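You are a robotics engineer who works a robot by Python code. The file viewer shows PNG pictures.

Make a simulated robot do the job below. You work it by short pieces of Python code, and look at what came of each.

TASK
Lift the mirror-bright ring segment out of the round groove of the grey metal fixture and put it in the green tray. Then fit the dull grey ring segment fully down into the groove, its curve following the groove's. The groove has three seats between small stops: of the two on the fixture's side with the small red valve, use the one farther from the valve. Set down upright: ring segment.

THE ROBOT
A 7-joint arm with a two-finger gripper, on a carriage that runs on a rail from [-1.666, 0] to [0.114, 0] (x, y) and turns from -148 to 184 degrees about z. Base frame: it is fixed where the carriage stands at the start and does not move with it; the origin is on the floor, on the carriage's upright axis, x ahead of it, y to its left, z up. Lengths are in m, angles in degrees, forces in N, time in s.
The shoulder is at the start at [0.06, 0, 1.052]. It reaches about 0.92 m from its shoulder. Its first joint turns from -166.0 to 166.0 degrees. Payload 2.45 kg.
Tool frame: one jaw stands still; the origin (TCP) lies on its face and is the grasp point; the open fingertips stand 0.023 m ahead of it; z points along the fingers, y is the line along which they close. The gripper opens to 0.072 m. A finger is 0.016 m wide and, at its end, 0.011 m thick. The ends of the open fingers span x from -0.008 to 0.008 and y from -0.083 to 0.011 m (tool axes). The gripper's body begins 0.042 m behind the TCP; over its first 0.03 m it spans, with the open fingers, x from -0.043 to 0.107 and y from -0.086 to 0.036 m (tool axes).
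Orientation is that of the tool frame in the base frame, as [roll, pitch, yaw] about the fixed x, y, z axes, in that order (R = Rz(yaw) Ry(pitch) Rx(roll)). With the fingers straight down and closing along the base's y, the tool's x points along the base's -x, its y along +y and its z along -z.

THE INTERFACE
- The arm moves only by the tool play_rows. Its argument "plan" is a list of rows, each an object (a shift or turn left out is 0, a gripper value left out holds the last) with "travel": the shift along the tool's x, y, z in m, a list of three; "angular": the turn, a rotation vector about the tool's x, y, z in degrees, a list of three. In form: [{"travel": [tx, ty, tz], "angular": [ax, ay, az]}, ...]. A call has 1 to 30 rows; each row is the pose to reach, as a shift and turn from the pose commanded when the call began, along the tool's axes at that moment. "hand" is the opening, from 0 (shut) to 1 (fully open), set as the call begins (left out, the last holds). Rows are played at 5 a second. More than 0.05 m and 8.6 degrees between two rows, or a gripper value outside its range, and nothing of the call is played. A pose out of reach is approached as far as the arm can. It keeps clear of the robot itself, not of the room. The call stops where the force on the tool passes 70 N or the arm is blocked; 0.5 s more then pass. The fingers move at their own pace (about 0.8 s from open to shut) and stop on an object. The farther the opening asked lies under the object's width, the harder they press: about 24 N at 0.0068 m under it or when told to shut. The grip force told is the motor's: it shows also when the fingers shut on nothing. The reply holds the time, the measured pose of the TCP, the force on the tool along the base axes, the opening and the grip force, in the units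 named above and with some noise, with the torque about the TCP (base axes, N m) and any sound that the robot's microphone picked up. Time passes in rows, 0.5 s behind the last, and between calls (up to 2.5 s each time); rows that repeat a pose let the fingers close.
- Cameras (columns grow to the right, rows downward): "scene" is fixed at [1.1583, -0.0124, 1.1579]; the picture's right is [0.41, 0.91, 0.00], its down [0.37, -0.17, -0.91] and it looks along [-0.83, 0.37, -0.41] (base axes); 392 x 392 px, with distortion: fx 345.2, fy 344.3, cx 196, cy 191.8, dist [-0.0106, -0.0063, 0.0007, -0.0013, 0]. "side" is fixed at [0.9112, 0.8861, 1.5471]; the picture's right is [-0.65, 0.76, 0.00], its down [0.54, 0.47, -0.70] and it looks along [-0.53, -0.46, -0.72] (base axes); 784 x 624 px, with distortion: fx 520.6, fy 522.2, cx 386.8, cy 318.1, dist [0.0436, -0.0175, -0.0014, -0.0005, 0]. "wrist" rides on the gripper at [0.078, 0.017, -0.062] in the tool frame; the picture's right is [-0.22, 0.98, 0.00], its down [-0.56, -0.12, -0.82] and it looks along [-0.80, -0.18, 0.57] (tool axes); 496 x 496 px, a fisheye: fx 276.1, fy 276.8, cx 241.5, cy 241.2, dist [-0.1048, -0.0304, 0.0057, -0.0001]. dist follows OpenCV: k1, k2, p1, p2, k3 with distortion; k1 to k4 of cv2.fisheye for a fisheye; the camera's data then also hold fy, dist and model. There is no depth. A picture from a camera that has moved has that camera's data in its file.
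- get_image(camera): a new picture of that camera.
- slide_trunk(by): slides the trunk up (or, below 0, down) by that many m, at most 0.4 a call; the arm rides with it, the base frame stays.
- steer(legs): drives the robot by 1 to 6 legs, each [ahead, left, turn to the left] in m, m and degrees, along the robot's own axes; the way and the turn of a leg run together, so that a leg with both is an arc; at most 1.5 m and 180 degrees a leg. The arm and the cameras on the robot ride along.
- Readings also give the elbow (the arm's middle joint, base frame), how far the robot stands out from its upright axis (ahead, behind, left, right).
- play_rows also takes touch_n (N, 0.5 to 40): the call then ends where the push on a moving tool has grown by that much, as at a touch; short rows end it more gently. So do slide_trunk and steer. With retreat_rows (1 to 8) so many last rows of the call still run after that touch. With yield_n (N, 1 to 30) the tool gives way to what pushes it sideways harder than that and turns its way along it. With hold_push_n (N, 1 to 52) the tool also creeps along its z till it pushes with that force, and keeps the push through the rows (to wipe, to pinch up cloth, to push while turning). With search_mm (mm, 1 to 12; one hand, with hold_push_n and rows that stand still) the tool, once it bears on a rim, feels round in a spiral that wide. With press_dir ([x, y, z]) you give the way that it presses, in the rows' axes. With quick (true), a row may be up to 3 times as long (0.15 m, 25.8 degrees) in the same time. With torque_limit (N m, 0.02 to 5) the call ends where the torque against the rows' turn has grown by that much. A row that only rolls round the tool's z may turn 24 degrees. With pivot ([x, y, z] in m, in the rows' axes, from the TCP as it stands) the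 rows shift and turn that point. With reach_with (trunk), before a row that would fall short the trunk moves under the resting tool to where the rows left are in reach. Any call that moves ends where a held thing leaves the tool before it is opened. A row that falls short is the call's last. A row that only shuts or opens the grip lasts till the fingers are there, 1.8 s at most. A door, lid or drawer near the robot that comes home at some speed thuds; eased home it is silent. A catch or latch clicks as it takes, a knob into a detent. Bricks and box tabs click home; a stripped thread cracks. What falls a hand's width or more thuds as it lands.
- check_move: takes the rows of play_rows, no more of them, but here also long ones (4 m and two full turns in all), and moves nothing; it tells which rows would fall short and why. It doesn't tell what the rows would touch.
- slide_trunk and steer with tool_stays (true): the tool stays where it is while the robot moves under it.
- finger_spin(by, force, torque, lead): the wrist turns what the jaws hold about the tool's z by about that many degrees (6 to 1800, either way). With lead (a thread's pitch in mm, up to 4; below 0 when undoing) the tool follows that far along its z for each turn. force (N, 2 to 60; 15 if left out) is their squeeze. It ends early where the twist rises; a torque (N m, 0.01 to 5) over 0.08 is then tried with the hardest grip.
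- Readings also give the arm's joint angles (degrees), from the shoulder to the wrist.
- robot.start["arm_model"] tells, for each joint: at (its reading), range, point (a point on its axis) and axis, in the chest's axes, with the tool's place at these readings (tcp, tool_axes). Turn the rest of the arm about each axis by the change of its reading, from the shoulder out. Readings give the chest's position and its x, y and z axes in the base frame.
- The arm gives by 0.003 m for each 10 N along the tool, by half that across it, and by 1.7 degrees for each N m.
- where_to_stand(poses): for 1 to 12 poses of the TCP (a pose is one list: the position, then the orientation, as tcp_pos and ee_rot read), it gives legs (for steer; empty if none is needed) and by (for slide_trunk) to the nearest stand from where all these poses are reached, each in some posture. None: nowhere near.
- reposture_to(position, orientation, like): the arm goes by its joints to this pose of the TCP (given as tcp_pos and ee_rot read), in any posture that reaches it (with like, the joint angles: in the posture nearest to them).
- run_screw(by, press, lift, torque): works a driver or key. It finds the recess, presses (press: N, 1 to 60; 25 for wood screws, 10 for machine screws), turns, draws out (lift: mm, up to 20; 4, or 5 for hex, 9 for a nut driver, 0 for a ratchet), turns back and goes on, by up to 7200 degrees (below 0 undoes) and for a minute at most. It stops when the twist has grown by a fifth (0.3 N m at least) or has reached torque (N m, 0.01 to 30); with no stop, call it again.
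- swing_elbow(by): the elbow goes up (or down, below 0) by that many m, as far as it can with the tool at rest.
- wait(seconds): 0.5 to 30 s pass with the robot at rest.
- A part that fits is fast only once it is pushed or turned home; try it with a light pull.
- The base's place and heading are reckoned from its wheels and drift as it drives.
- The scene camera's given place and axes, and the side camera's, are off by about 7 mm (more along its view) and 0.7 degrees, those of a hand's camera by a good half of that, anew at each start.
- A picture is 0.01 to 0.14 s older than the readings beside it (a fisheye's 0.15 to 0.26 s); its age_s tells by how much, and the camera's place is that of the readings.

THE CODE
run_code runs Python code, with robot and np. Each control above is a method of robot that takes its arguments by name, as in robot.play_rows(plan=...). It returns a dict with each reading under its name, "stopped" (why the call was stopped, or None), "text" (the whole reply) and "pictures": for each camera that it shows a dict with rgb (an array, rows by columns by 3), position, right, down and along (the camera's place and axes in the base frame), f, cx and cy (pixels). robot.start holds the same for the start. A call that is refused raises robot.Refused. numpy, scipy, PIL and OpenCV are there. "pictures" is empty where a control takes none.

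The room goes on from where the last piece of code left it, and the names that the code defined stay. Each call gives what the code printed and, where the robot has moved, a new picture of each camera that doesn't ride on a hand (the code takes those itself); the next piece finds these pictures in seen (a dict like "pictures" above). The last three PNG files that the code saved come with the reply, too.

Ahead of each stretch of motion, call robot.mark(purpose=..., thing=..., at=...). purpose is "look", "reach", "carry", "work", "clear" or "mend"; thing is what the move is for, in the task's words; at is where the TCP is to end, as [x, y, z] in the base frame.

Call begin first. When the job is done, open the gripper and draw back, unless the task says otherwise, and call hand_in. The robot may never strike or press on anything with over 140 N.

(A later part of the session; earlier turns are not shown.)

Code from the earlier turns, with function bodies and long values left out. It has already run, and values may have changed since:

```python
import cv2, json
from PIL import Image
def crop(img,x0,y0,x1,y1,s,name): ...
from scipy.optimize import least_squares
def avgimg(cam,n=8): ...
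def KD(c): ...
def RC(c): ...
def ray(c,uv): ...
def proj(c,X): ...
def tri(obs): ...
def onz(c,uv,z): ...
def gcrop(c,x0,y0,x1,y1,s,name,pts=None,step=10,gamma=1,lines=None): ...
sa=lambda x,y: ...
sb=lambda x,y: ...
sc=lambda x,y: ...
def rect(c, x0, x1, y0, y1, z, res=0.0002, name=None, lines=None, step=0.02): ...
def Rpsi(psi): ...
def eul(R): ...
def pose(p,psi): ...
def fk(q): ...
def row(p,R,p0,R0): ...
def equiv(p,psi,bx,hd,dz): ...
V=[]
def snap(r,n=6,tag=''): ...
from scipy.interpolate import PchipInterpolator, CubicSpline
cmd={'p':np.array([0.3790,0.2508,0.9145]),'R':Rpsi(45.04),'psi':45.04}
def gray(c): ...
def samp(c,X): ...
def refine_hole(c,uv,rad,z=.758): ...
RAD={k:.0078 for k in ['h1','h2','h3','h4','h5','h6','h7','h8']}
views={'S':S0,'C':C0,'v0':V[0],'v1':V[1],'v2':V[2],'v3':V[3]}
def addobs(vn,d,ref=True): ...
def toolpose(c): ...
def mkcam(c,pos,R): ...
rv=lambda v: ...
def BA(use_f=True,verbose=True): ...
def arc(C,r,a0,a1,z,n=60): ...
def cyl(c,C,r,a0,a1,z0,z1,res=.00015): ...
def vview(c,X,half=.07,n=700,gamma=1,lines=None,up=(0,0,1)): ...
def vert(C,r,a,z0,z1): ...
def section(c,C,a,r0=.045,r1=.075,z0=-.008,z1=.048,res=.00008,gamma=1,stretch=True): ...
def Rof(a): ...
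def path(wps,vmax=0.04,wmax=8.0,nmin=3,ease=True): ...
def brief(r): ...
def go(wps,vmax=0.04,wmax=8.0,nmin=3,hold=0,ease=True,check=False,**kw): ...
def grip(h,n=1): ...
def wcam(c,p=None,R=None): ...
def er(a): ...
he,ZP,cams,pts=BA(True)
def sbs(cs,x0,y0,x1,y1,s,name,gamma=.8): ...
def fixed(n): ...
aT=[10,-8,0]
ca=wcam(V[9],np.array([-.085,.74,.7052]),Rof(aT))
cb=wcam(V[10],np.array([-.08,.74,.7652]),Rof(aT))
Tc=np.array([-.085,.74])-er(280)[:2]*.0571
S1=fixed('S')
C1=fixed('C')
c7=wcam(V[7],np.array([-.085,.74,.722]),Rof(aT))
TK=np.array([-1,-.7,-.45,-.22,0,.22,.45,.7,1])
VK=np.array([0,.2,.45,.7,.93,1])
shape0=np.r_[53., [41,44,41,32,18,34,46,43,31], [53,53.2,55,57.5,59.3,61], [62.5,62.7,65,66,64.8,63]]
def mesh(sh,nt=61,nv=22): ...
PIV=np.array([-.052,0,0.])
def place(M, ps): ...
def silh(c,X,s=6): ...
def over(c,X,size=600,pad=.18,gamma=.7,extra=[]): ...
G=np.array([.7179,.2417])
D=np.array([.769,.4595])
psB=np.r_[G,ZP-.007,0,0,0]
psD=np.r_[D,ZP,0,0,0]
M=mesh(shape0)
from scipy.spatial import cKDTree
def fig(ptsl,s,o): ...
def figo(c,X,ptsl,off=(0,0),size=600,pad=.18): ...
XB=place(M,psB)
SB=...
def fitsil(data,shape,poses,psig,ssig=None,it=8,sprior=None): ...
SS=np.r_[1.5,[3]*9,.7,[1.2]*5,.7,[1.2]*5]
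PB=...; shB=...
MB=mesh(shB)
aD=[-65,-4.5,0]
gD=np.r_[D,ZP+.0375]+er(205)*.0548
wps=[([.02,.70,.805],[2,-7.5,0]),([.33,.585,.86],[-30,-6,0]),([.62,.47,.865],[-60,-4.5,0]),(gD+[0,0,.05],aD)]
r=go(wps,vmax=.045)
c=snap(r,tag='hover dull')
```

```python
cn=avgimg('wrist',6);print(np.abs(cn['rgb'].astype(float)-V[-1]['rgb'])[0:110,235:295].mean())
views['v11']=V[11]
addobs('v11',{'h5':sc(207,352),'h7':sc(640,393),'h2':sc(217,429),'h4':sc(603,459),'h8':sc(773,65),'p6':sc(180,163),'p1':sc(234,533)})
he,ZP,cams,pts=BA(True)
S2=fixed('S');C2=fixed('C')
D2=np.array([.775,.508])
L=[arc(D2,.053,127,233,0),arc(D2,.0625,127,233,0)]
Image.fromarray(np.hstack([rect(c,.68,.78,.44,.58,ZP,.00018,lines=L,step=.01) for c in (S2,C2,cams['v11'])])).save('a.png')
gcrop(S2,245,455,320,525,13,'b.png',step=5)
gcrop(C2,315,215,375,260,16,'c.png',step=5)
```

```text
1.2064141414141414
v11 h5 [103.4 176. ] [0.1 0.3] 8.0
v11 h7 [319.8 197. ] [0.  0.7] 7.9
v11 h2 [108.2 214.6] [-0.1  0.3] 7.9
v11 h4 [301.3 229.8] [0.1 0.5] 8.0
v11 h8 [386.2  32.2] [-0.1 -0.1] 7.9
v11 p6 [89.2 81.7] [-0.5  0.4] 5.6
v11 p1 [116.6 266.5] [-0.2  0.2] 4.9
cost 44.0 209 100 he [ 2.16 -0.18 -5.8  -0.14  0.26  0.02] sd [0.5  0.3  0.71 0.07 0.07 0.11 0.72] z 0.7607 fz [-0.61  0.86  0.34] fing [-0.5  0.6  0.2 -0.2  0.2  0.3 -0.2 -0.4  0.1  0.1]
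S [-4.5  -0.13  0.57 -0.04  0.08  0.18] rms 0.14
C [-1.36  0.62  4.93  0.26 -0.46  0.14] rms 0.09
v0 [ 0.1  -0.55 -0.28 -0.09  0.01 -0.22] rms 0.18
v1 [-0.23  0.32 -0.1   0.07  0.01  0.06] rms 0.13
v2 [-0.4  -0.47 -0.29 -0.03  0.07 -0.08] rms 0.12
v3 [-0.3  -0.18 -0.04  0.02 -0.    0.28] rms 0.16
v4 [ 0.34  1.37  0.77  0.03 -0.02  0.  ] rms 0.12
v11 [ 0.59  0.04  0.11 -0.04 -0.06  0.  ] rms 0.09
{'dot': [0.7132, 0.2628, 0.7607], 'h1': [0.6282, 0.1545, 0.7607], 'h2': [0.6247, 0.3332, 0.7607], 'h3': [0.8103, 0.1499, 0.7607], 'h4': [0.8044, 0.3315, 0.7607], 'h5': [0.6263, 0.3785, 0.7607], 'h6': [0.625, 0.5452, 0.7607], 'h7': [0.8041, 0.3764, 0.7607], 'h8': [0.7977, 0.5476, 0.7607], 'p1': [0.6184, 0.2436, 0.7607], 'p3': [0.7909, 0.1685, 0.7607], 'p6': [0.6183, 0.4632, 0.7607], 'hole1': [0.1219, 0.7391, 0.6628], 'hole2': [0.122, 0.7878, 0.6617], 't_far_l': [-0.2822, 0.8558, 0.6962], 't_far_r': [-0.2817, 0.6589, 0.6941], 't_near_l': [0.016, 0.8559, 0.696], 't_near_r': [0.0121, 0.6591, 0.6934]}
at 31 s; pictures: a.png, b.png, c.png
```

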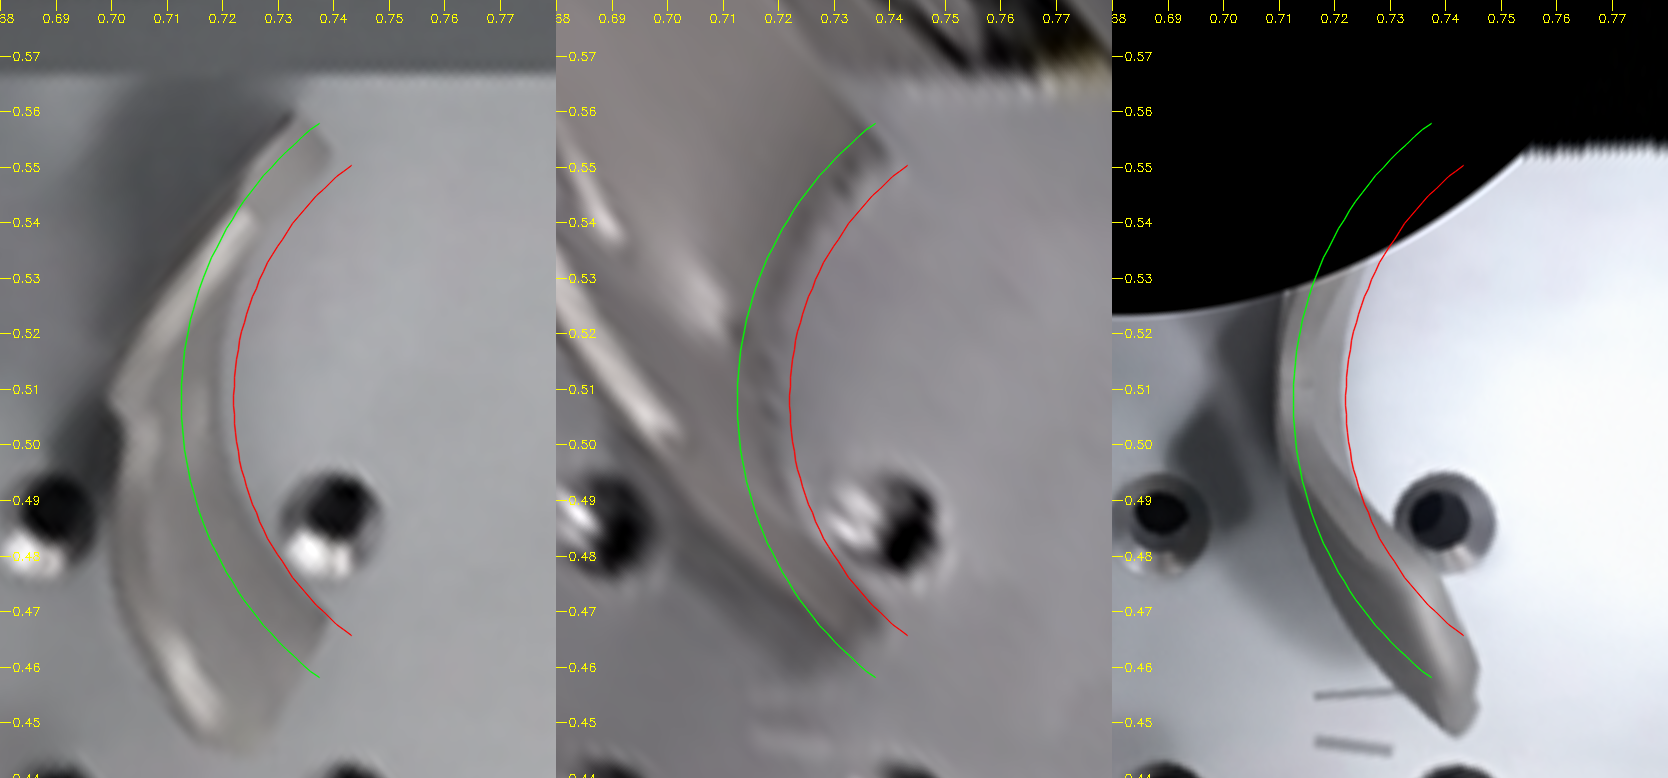

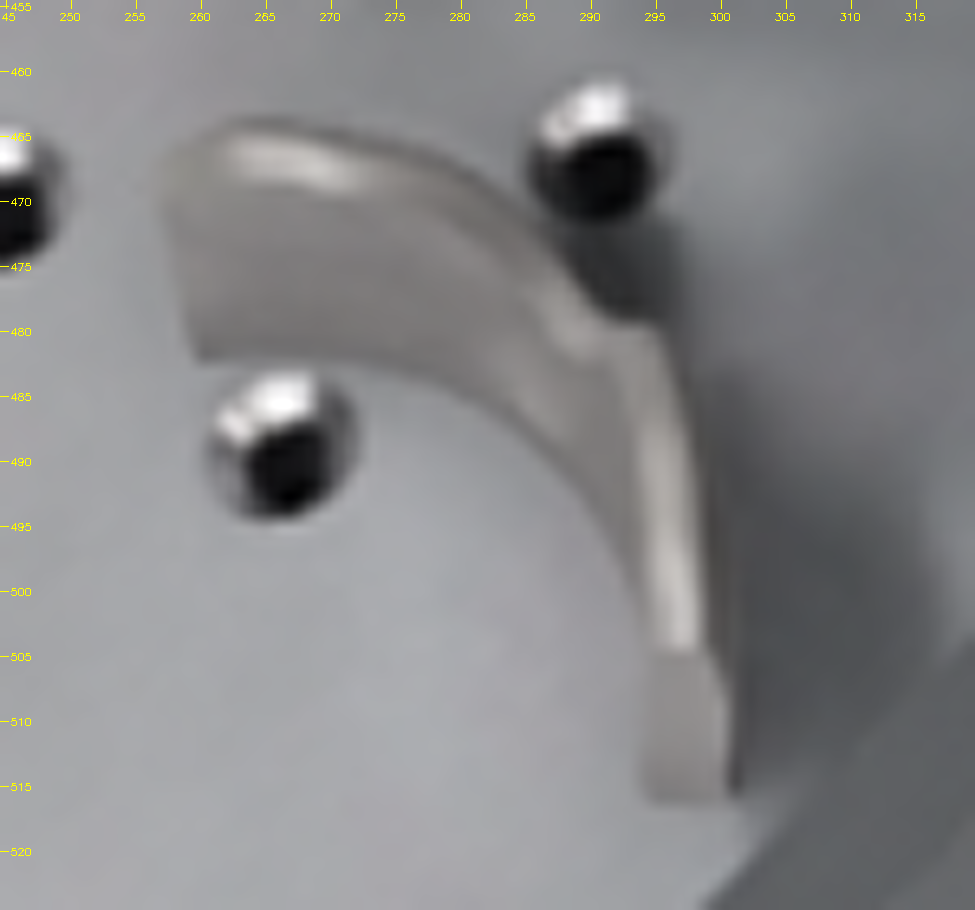

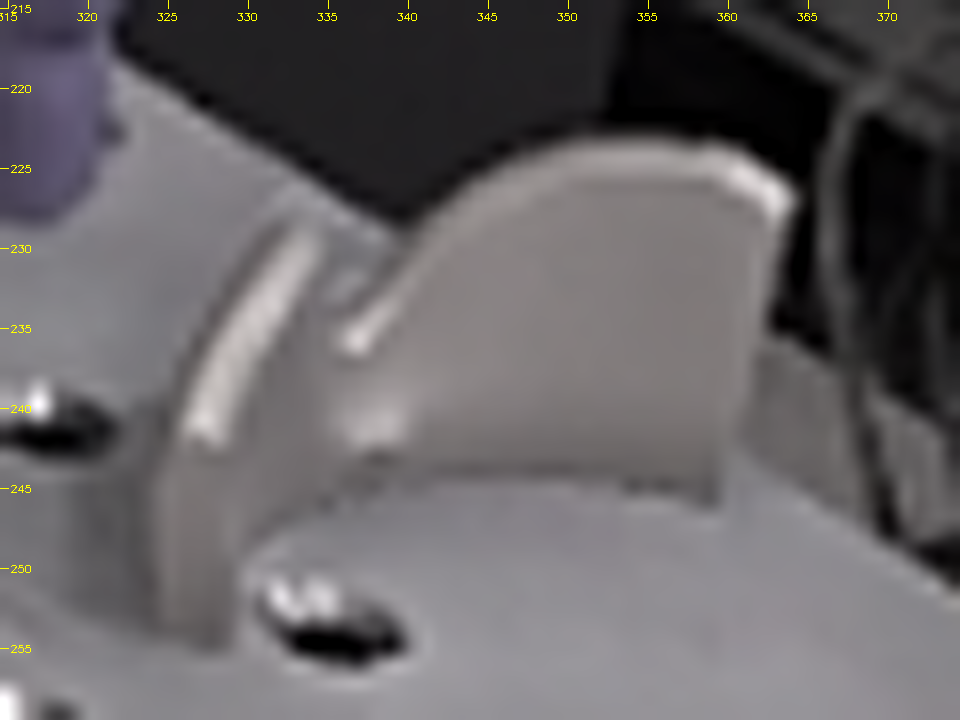

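```python
TK=np.array([-1,-.8,-.55,-.35,-.17,0,.17,.35,.55,.8,1]);VK=np.array([0,.2,.45,.7,.92,1]);LK=np.array([-1,-.5,0,.5,1])
shape1=np.r_[52., [41,45,44,38,27,18,29,39,43,40,32], [54,54.2,55.5,57.5,59,61], [63.3,63.5,65,66,64.8,62.5],[0]*5]
SS=np.r_[1.5,[3]*11,1,[1.5]*5,1,[1.5]*5,[2.5]*5]
def mesh(sh,nt=61,nv=22):
    t=np.linspace(-1,1,nt);v=np.r_[np.linspace(0,.9,nv-3),.94,.975,1]
    H=PchipInterpolator(TK,sh[1:12])(t);ri=PchipInterpolator(VK,sh[12:18])(v);ro=PchipInterpolator(VK,sh[18:24])(v);ln=CubicSpline(LK,sh[24:29],bc_type='natural')(t)
    vv=np.r_[v,v[::-1]];rr=np.r_[ri,ro[::-1]][None]+np.outer(ln,vv**2);a=np.radians(180+t*sh[0])[:,None]
    return np.stack([np.cos(a)*rr,np.sin(a)*rr,np.outer(H,vv)],-1)*1e-3
SD=[(S2,'d',fig([(197,362),(178,270),(160,175),(195,135),(255,117),(350,130),(450,162),(520,210),(590,295),(650,322),(685,400),(735,700),(732,790),(700,803),(648,798),(640,700),(632,590),(580,490),(500,412),(400,366),(300,357)],13,(245,455))),
(C2,'d',fig([(160,635),(155,560),(155,480),(180,390),(230,295),(295,222),(385,280),(430,215),(500,160),(600,135),(700,143),(770,170),(797,200),(770,290),(745,390),(718,500),(620,486),(520,477),(420,480),(330,503),(260,550),(228,645)],16,(315,215))),
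(cams['v11'],'d',fig([(470,20),(443,100),(436,200),(450,290),(485,390),(540,490),(600,565),(632,592),(680,555),(700,495),(690,430),(672,350),(620,275),(568,195),(567,140),(580,70),(608,10)],6,(170,10))),
(cams['S'],'d0',fig([(207,385),(187,290),(170,210),(215,176),(280,165),(380,182),(470,220),(540,300),(605,345),(640,420),(683,700),(683,760),(605,762),(590,555),(530,465),(430,405),(320,383)],12,(225,430))),
(cams['C'],'d0',fig([(232,620),(226,500),(250,390),(295,295),(355,225),(395,250),(450,275),(530,205),(620,160),(740,145),(810,162),(855,200),(825,330),(785,480),(680,470),(560,465),(440,478),(360,520),(312,630)],15,(288,218)))]
shD,PD=fitsil(SD,shape1,{'d':np.r_[.7735,.5108,ZP,0,0,0],'d0':np.r_[.7695,.4595,ZP,0,0,0]},{'d':[3,3,.3,3,.1,.1],'d0':[3,3,.3,3,.1,.1]},SS)
SB=[(cams[n],)+SB[i][1:] for i,n in enumerate(['v4','v3','v2','C'])]+SB[4:]
shB,PB=fitsil(SB,shape1,{'groove':psB,'hand':np.r_[Tc,.6835,75,0,0],'tray':np.r_[-.085,.795,.665,63,0,0],'open':np.r_[-.085,.795,.665,63,0,0]},{'groove':[1,1,.5,1,.1,.1],'hand':[5]*3+[5]*3,'tray':[10,10,5,10,10,10],'open':[10,10,5,10,10,10]},SS)
MD=mesh(shD)
Image.fromarray(np.hstack([over(c,place(MD,PD[k])) for c,k,_ in SD[:3]])).save('a.png')
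g2=np.r_[PD['d'][:2],ZP+.0375]+er(205)*.0548
print(g2);go([(g2+[0,0,.042],aD),(g2,aD)],check=True);go([(g2+[0,0,.05],[-65,0,0])],check=True)
```

```text
rms 1.29 shape [51.7, 43.8, 47.6, 46.3, 42.5, 34.1, 20.7, 35.7, 40.6, 37.4, 39.3, 34.0, 53.9, 51.9, 55.6, 55.4, 59.1, 61.3, 61.9, 63.4, 64.9, 64.8, 64.7, 62.9, -1.1, -0.8, -0.4, 1.1, 0.1]
d [0.7722 0.5118 0.7609] [-0.1  0.  -0. ] sd [0.6 0.3 0.3 0.3 0.1 0.1]
d0 [0.7679 0.4614 0.7607] [-0.2  0.   0. ] sd [0.6 0.4 0.3 0.4 0.1 0.1]
rms 1.86 shape [50.2, 43.5, 45.4, 43.0, 35.3, 25.0, 17.4, 26.8, 40.9, 41.4, 43.8, 35.6, 53.7, 53.7, 55.1, 58.1, 56.3, 58.1, 63.5, 64.0, 65.2, 66.2, 64.9, 64.8, 1.9, 0.3, 0.4, -1.5, -4.8]
groove [0.7161 0.2416 0.7535] [-0.8 -0.  -0. ] sd [0.5 0.4 0.4 0.5 0.1 0.1]
hand [-0.0947  0.7972  0.6843] [73.6  2.4 -5.6] sd [0.7 0.4 0.8 0.5 0.7 0.6]
tray [-0.0825  0.7913  0.6669] [60.6  1.8 -0.9] sd [0.7 0.5 1.2 0.4 0.9 0.8]
open [-0.083   0.7903  0.6655] [62.3  1.2  1. ] sd [0.6 0.5 0.7 0.5 0.6 0.7]
[0.72257644 0.4886039  0.79822281]
3 every row is in reach
3 every row is in reach
at 31 s; pictures: scene, side, a.png
```

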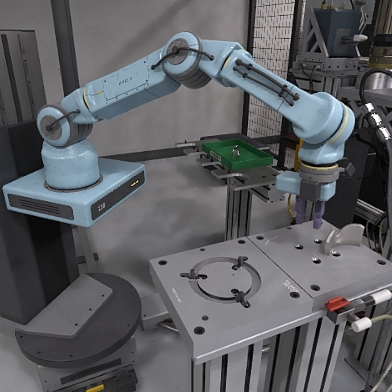

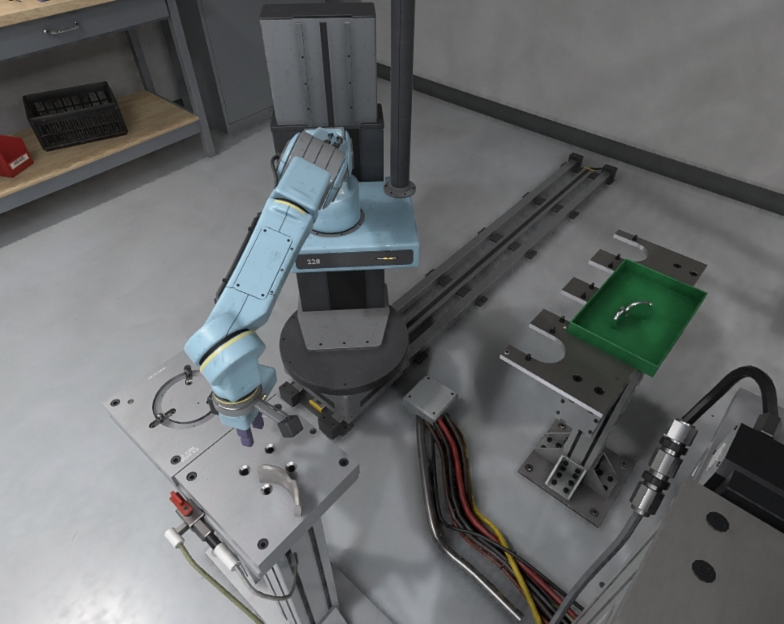

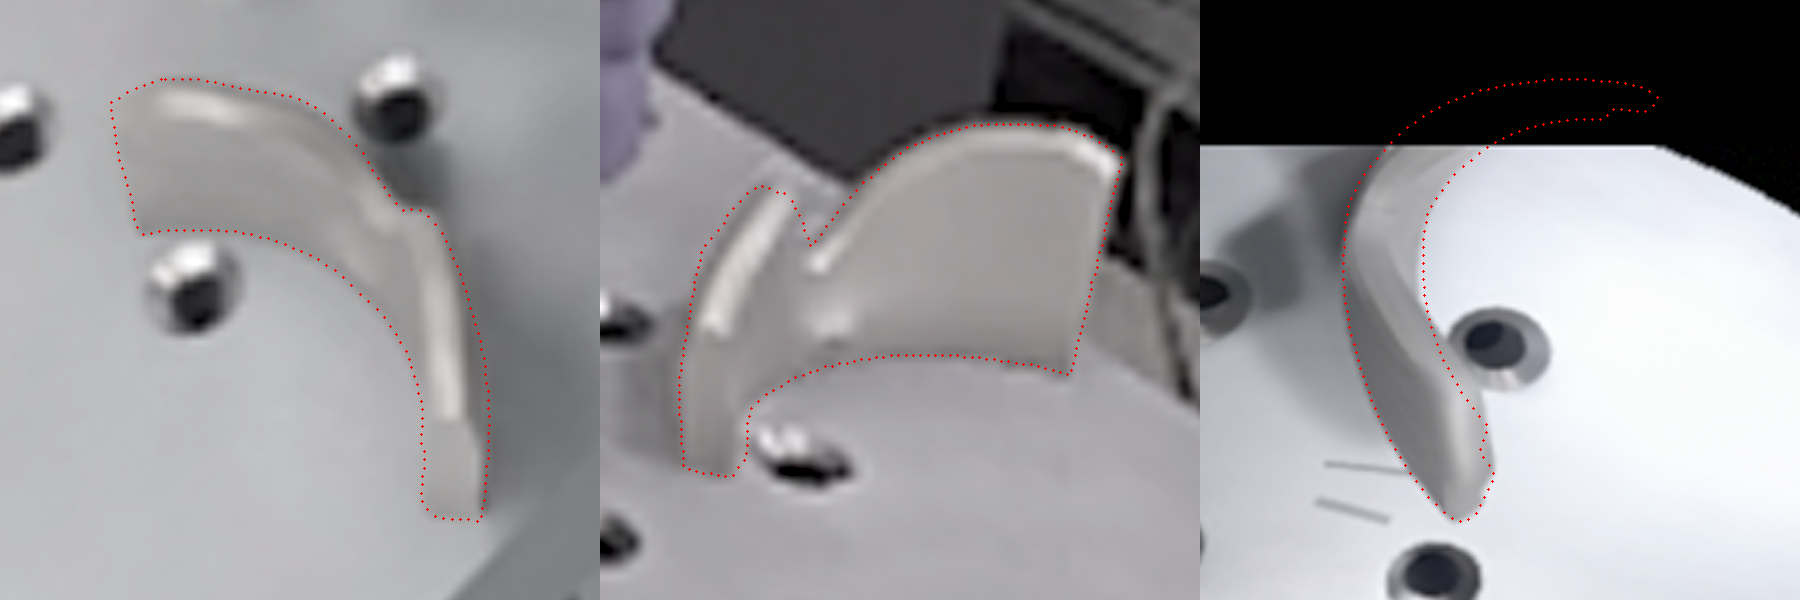

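```python
print(cams['v11']['tp'].round(4),eul(cams['v11']['tR']).round(2),cmd)
cmd['p']=cams['v11']['tp'].copy()
aD=[-65,-3,0]
g2=np.r_[PD['d'][:2],ZP+.0365]+er(205)*.0538
robot.mark(purpose="reach",thing="dull grey ring segment",at=[float(x) for x in g2])
r=go([(g2+[0,0,.036]-er(205)*.002,aD)],vmax=.025)
c=snap(r,tag='hover dull 2');views['v12']=c
cw=wcam(c);S3=fixed('S');C3=fixed('C')
Image.fromarray(np.hstack([over(k,place(MD,PD['d'])) for k in (S3,C3,cw)])).save('a.png')
gcrop(c,0,0,496,496,2,'b.png',step=50)
gcrop(c,180,10,340,210,5.5,'c.png')
```

```text
[0.7171 0.4352 0.8476] [1.7557e+02 3.0000e-02 1.1497e+02] {'p': array([0.71933433, 0.43634052, 0.84801903]), 'R': array([[ 0.01745241,  0.9998477 ,  0.        ],
       [ 0.9998477 , -0.01745241,  0.        ],
       [ 0.        ,  0.        , -1.        ]]), 'psi': np.float64(-91.0), 'a': array([-65. ,  -4.5,   0. ])}
4 rows
t: 32.8
tcp_pos: [0.7264, 0.4914, 0.8329]
ee_rot: [176.9, 0.1, 114.9]
wrist_force: [0.5, -0.8, 0.3]
ft_torque: [0.0, 0.0, -0.02]
finger_gap: 0.0239
gripper_force: 0.2
joint angles: [-0.6, 71.5, -30.5, 32.9, 1.7, 91.6, 67.3]
elbow: [0.4418, 0.312, 1.0426]
joints allow a turn about the tool's z of: [110.0, -250.0]
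chest position: [0.1104, -0.0002, 0.941]
cmd [0.7253 0.4899 0.8332] [-65.  -3.   0.]
at 33 s; pictures: scene, side, a.png, b.png, c.png
```

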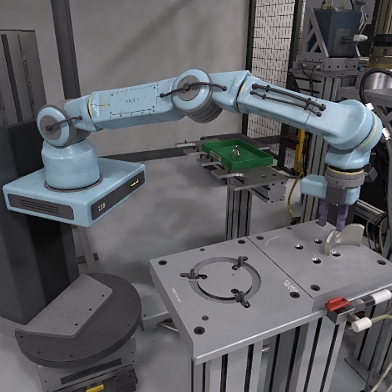

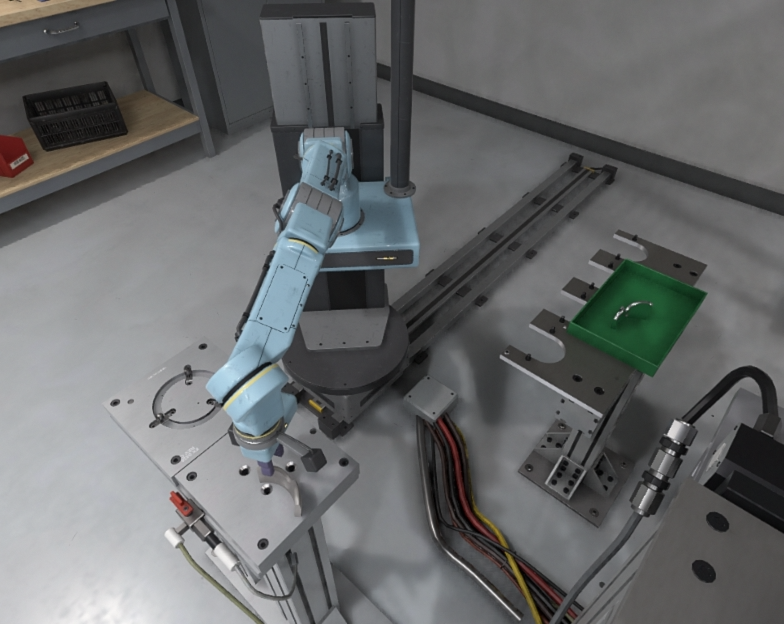

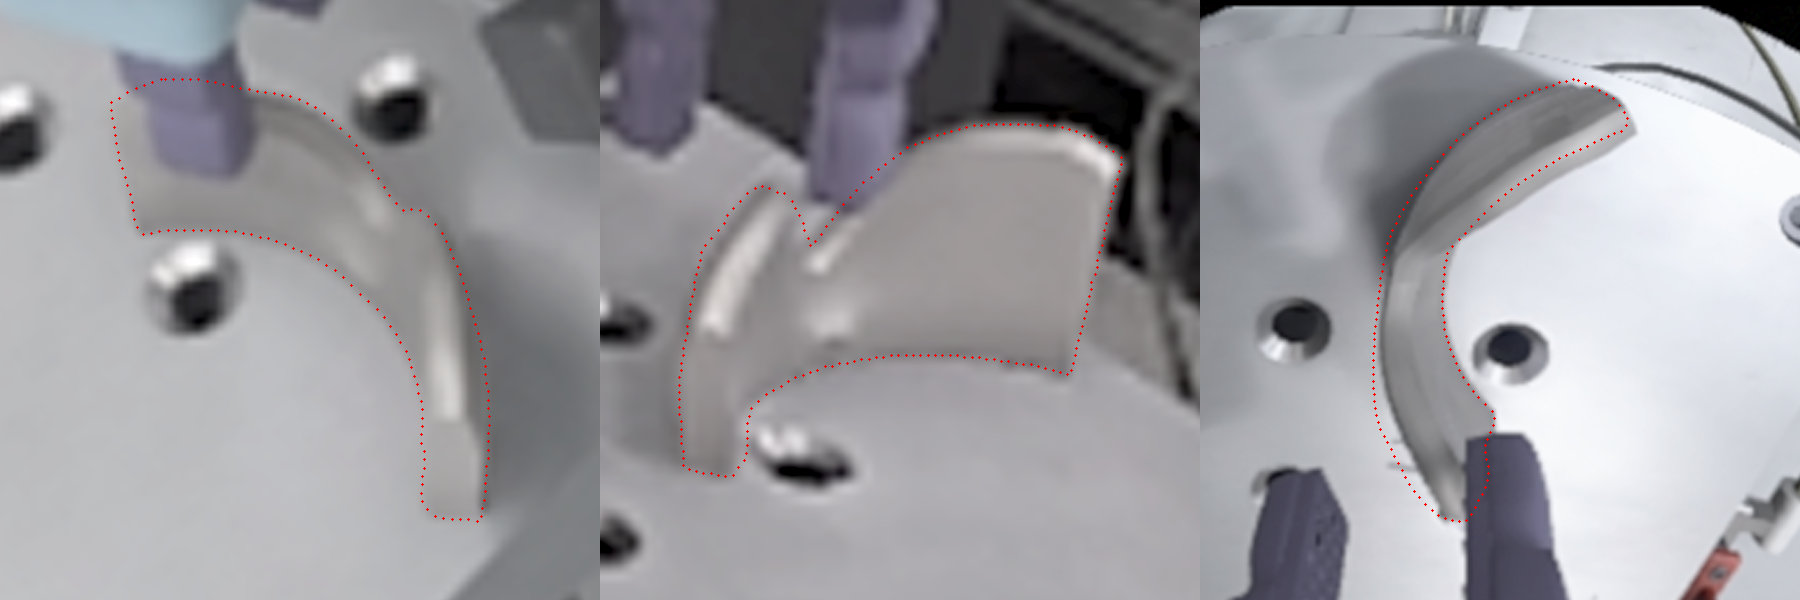

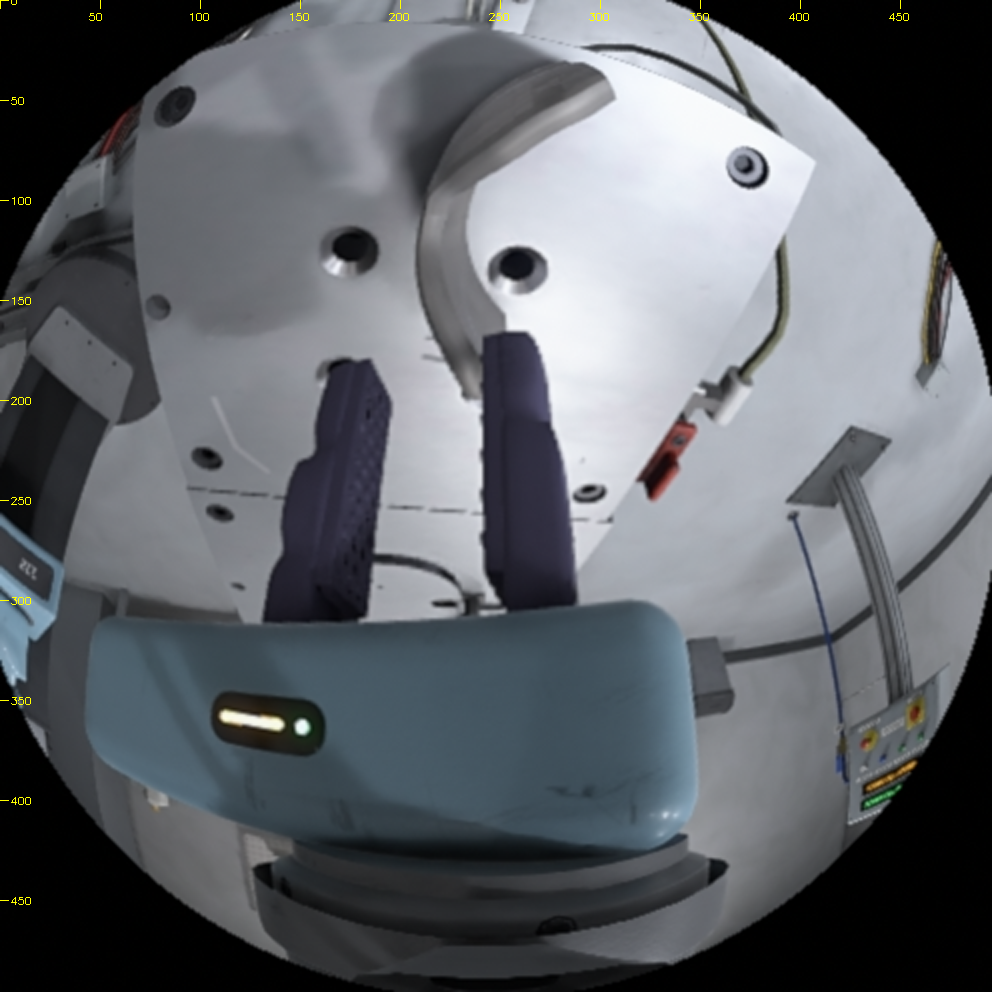

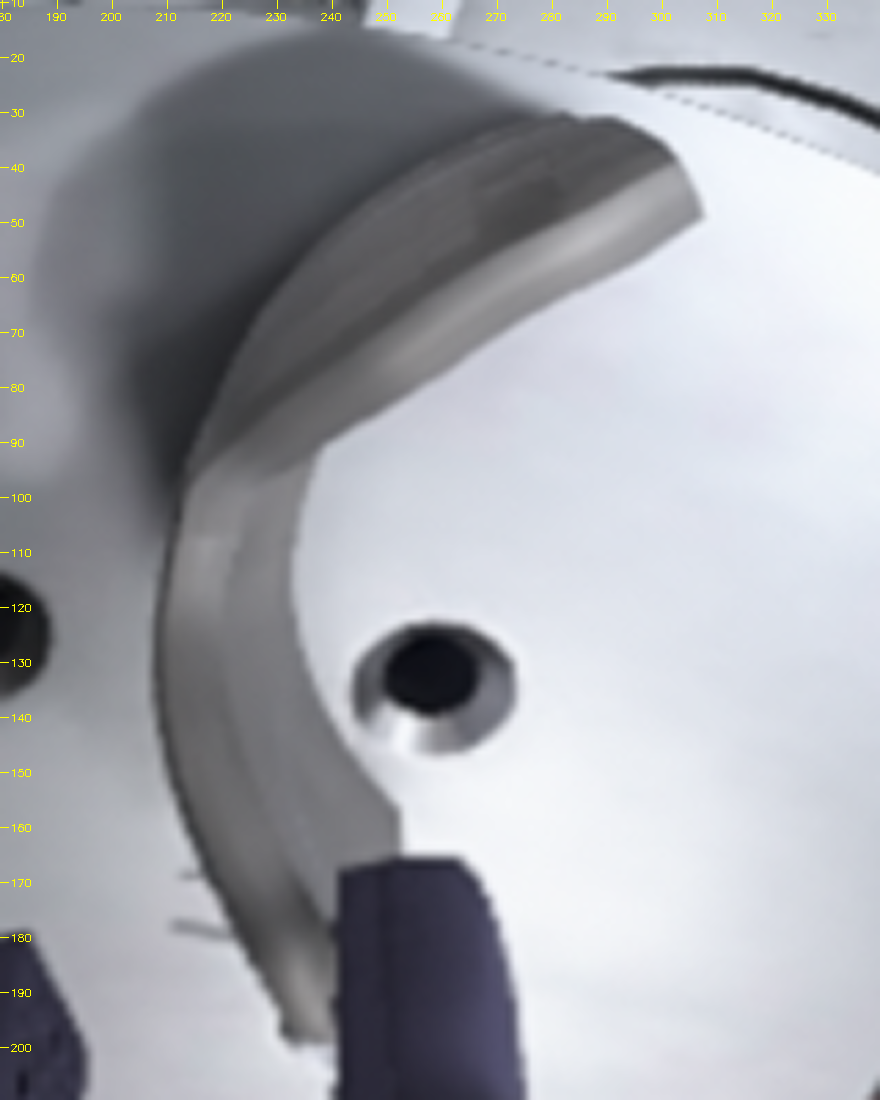

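```python
RAD.update(k1=.009,k2=.009,k3=.009,k4=.009)
addobs('v12',{'h6':sc(175,107),'h8':sc(747,167),'p6':sc(158,307),'h5':sc(206,458),'h7':sc(590,493),'h2':sc(220,513),'k1':sc(349,251),'k2':sc(518,269)})
addobs('v11',{'k1':sc(401,90),'k2':sc(576,117)})
he,ZP,cams,pts=BA(True)
def recam(n,c): d=dict(cams[n]);d['rgb']=c['rgb'];d.pop('g',None);return d
SDp=[p for _,_,p in SD]+[fig([(565,114),(510,125),(440,153),(380,192),(320,243),(265,305),(225,375),(195,450),(175,520),(158,600),(154,680),(163,760),(190,850),(230,935),(275,1010),(290,1045),(325,1045),(402,845),(401,810),(360,765),(325,712),(302,650),(293,580),(300,515),(322,447),(390,408),(470,350),(550,303),(630,263),(704,215),(677,160),(645,132),(605,117)],5.5,(180,10))]
def mkSD(): return [(recam('S',S2),'d',SDp[0]),(recam('C',C2),'d',SDp[1]),(cams['v11'],'d',SDp[2]),(cams['S'],'d0',SDp[3]),(cams['C'],'d0',SDp[4]),(cams['v12'],'d',SDp[5])]
SD=mkSD()
_mesh=mesh
def mesh(sh,nt=61,nv=22):
    sh=sh.copy();sh[13]=sh[12]+.1;sh[19]=sh[18]+.2;return _mesh(sh,nt,nv)
shD,PD=fitsil(SD,shape1,{'d':np.r_[.7735,.5108,ZP,0,0,0],'d0':np.r_[.7695,.4595,ZP,0,0,0]},{'d':[3,3,.3,3,.1,.1],'d0':[3,3,.3,3,.1,.1]},SS,it=10)
MD=mesh(shD)
Image.fromarray(np.vstack([np.hstack([over(c,place(MD,PD[k])) for c,k,_ in SD[:2]]),np.hstack([over(c,place(MD,PD[k])) for c,k,_ in (SD[2],SD[5])])])).save('a.png')
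print(cams['v12']['tp'].round(4),eul(cams['v12']['tR']).round(2),cmd['p'])
```

```text
v12 h6 [86.5 52.8] [-0.7 -0.4] 7.9
v12 h8 [373.6  83.3] [0.3 0.1] 8.0
v12 p6 [ 78.4 153.4] [-0.3  0.1] 5.6
v12 h5 [102.9 229. ] [0.2 0.3] 7.8
v12 h7 [294.4 246.5] [-0.3  0.3] 7.8
v12 h2 [109.4 256.3] [-0.4  0. ] 7.8
v12 k1 [174.  125.4] [-0.3  0.2] 8.9
v12 k2 [258.4 135.1] [-0.3  0.8] 8.9
v11 k1 [200.1  44. ] [-0.1 -0.7] 8.8
v11 k2 [287.7  58.2] [-0.  -0.1] 9.0
cost 49.1 235 110 he [ 1.95 -0.   -5.69 -0.14  0.24  0.16] sd [0.46 0.29 0.7  0.06 0.07 0.09 0.7 ] z 0.7605 fz [-0.64  0.84  0.33] fing [-0.6  0.5  0.1 -0.2  0.2  0.2 -0.2 -0.2  0.1  0.1]
S [-2.47 -0.4  -0.23 -0.09  0.09  0.04] rms 0.13
C [-1.53 -1.03  5.18  0.24 -0.48  0.  ] rms 0.09
v0 [ 0.07 -0.5  -0.33 -0.08  0.03 -0.21] rms 0.2
v1 [-0.23  0.43 -0.2   0.08  0.02  0.06] rms 0.15
v2 [-0.42 -0.49 -0.33 -0.03  0.08 -0.08] rms 0.12
v3 [-0.11 -0.29 -0.11  0.01 -0.01  0.28] rms 0.16
v4 [ 0.37  1.19  0.68  0.02 -0.02  0.  ] rms 0.12
v11 [ 1.18 -0.22 -0.03 -0.04 -0.08  0.01] rms 0.09
v12 [-0.39  0.31  0.47 -0.03  0.03 -0.02] rms 0.1
{'dot': [0.7135, 0.2624, 0.7605], 'h1': [0.6281, 0.1542, 0.7605], 'h2': [0.625, 0.333, 0.7605], 'h3': [0.8104, 0.1491, 0.7605], 'h4': [0.8049, 0.3308, 0.7605], 'h5': [0.6269, 0.3783, 0.7605], 'h6': [0.6262, 0.5449, 0.7605], 'h7': [0.8047, 0.3757, 0.7605], 'h8': [0.7987, 0.5471, 0.7605], 'k1': [0.6894, 0.4855, 0.7605], 'k2': [0.7407, 0.4854, 0.7605], 'p1': [0.6185, 0.2433, 0.7605], 'p3': [0.7909, 0.1677, 0.7605], 'p6': [0.6191, 0.463, 0.7605], 'hole1': [0.1234, 0.74, 0.6624], 'hole2': [0.1236, 0.7887, 0.6613], 't_far_l': [-0.2807, 0.8577, 0.6956], 't_far_r': [-0.2808, 0.6607, 0.6936], 't_near_l': [0.0178, 0.8571, 0.6956], 't_near_r': [0.0132, 0.6602, 0.693]}
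rms 1.25 shape [51.7, 42.6, 46.0, 44.5, 38.2, 28.8, 19.1, 33.9, 42.3, 42.6, 40.9, 31.0, 52.8, 54.2, 55.2, 56.0, 56.4, 61.7, 63.0, 63.5, 65.6, 65.0, 65.5, 64.6, 0.2, 0.2, 0.4, -3.5, -0.6]
d [0.7734 0.5102 0.7614] [-0.6 -0.  -0. ] sd [0.5 0.3 0.3 0.3 0.1 0.1]
d0 [0.7686 0.46   0.7609] [-0.6 -0.   0. ] sd [0.6 0.4 0.3 0.4 0.1 0.1]
[0.7258 0.4895 0.8342] [1.7691e+02 7.0000e-02 1.1496e+02] [0.72529536 0.48987175 0.83322281]
at 33 s; pictures: a.png
```

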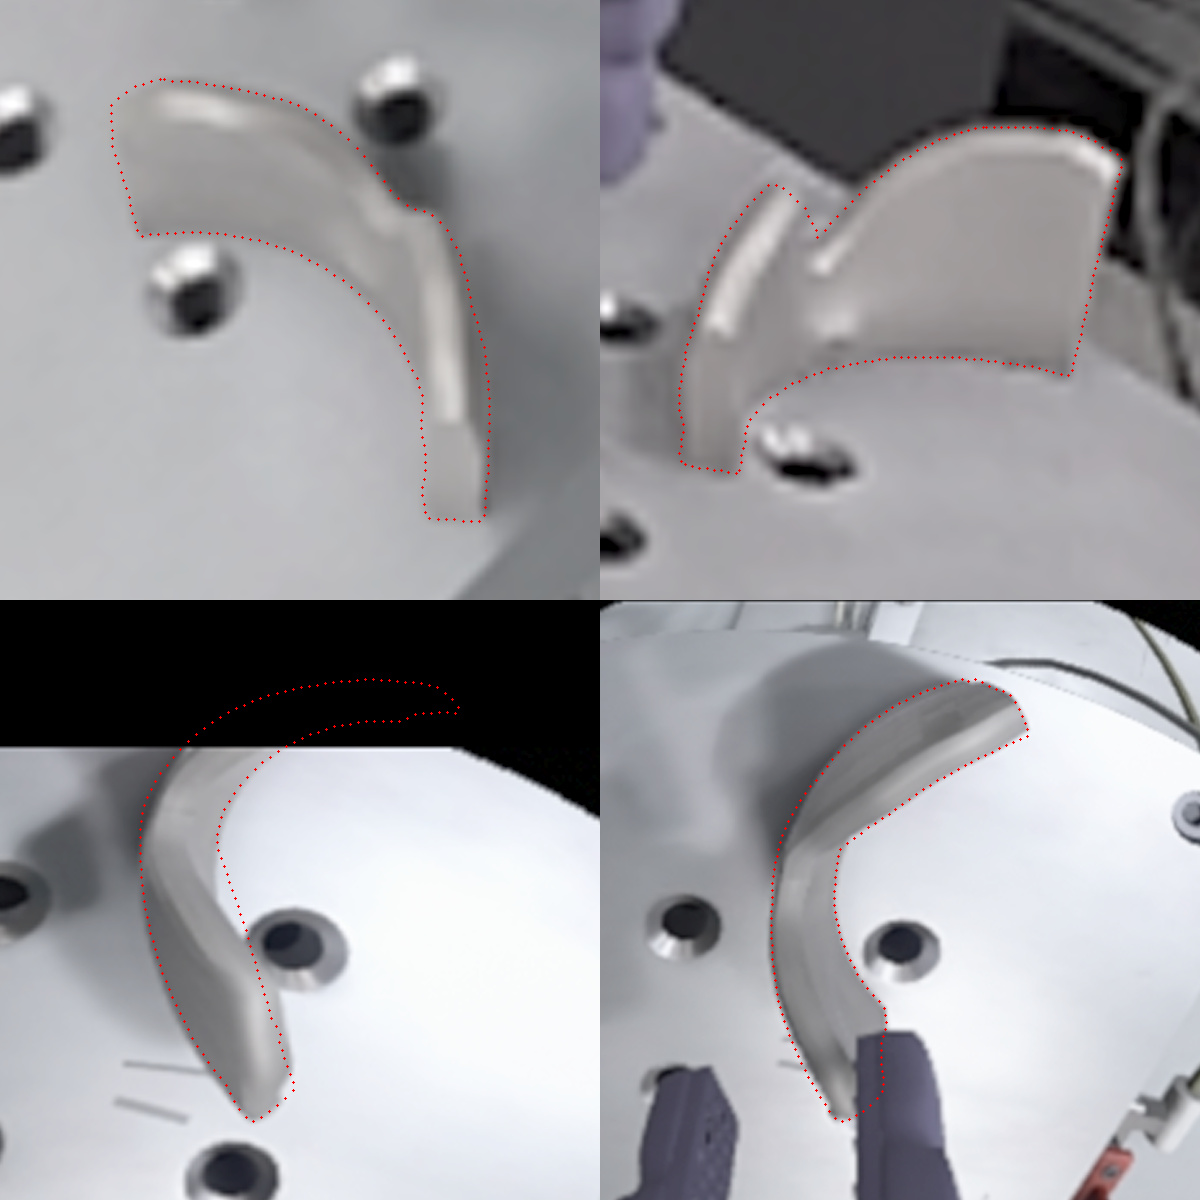

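```python
cmd['p']=np.array([.7259,.4898,.8338])
aD=[-65.5,-2.5,0]
g2=np.r_[PD['d'][:2],ZP+.0368]+er(204.5)*.0530
r=go([(g2,aD)],vmax=.01,touch_n=6)
c=snap(r,tag='at dull, open');views['v13']=c
if r['stopped'] is None:
    r=grip(0.0,2);c=snap(r,tag='dull gripped');views['v14']=c
sbs([V[-2],V[-1]],170,10,370,270,4,'a.png',gamma=1)
gcrop(V[13],0,0,496,496,2,'b.png',step=50)
```

```text
6 rows
t: 34.8
tcp_pos: [0.7271, 0.4919, 0.7958]
ee_rot: [177.6, 0.0, 114.5]
wrist_force: [0.5, -0.9, 0.0]
ft_torque: [-0.01, 0.03, 0.01]
finger_gap: 0.0239
gripper_force: 0.1
joint angles: [-0.5, 73.9, -29.7, 33.9, 3.3, 88.1, 68.8]
elbow: [0.4477, 0.3145, 1.0218]
joints allow a turn about the tool's z of: [110.0, -260.0]
chest position: [0.1104, -0.0001, 0.941]
cmd [0.7252 0.4883 0.7973] [-65.5  -2.5   0. ]
t: 35.8
tcp_pos: [0.727, 0.491, 0.799]
ee_rot: [177.7, -0.1, 114.4]
wrist_force: [-0.1, 0.2, 1.7]
mean force: [0.39, 0.18, 0.94]
ft_torque: [0.0, 0.01, -0.02]
finger_gap: 0.0121
gripper_force: 23.9
joint angles: [-0.5, 73.9, -29.7, 33.8, 3.3, 88.3, 68.7]
elbow: [0.4477, 0.3145, 1.0218]
joints allow a turn about the tool's z of: [110.0, -260.0]
chest position: [0.1103, -0.0002, 0.941]
at 36 s; pictures: scene, side, a.png, b.png
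```

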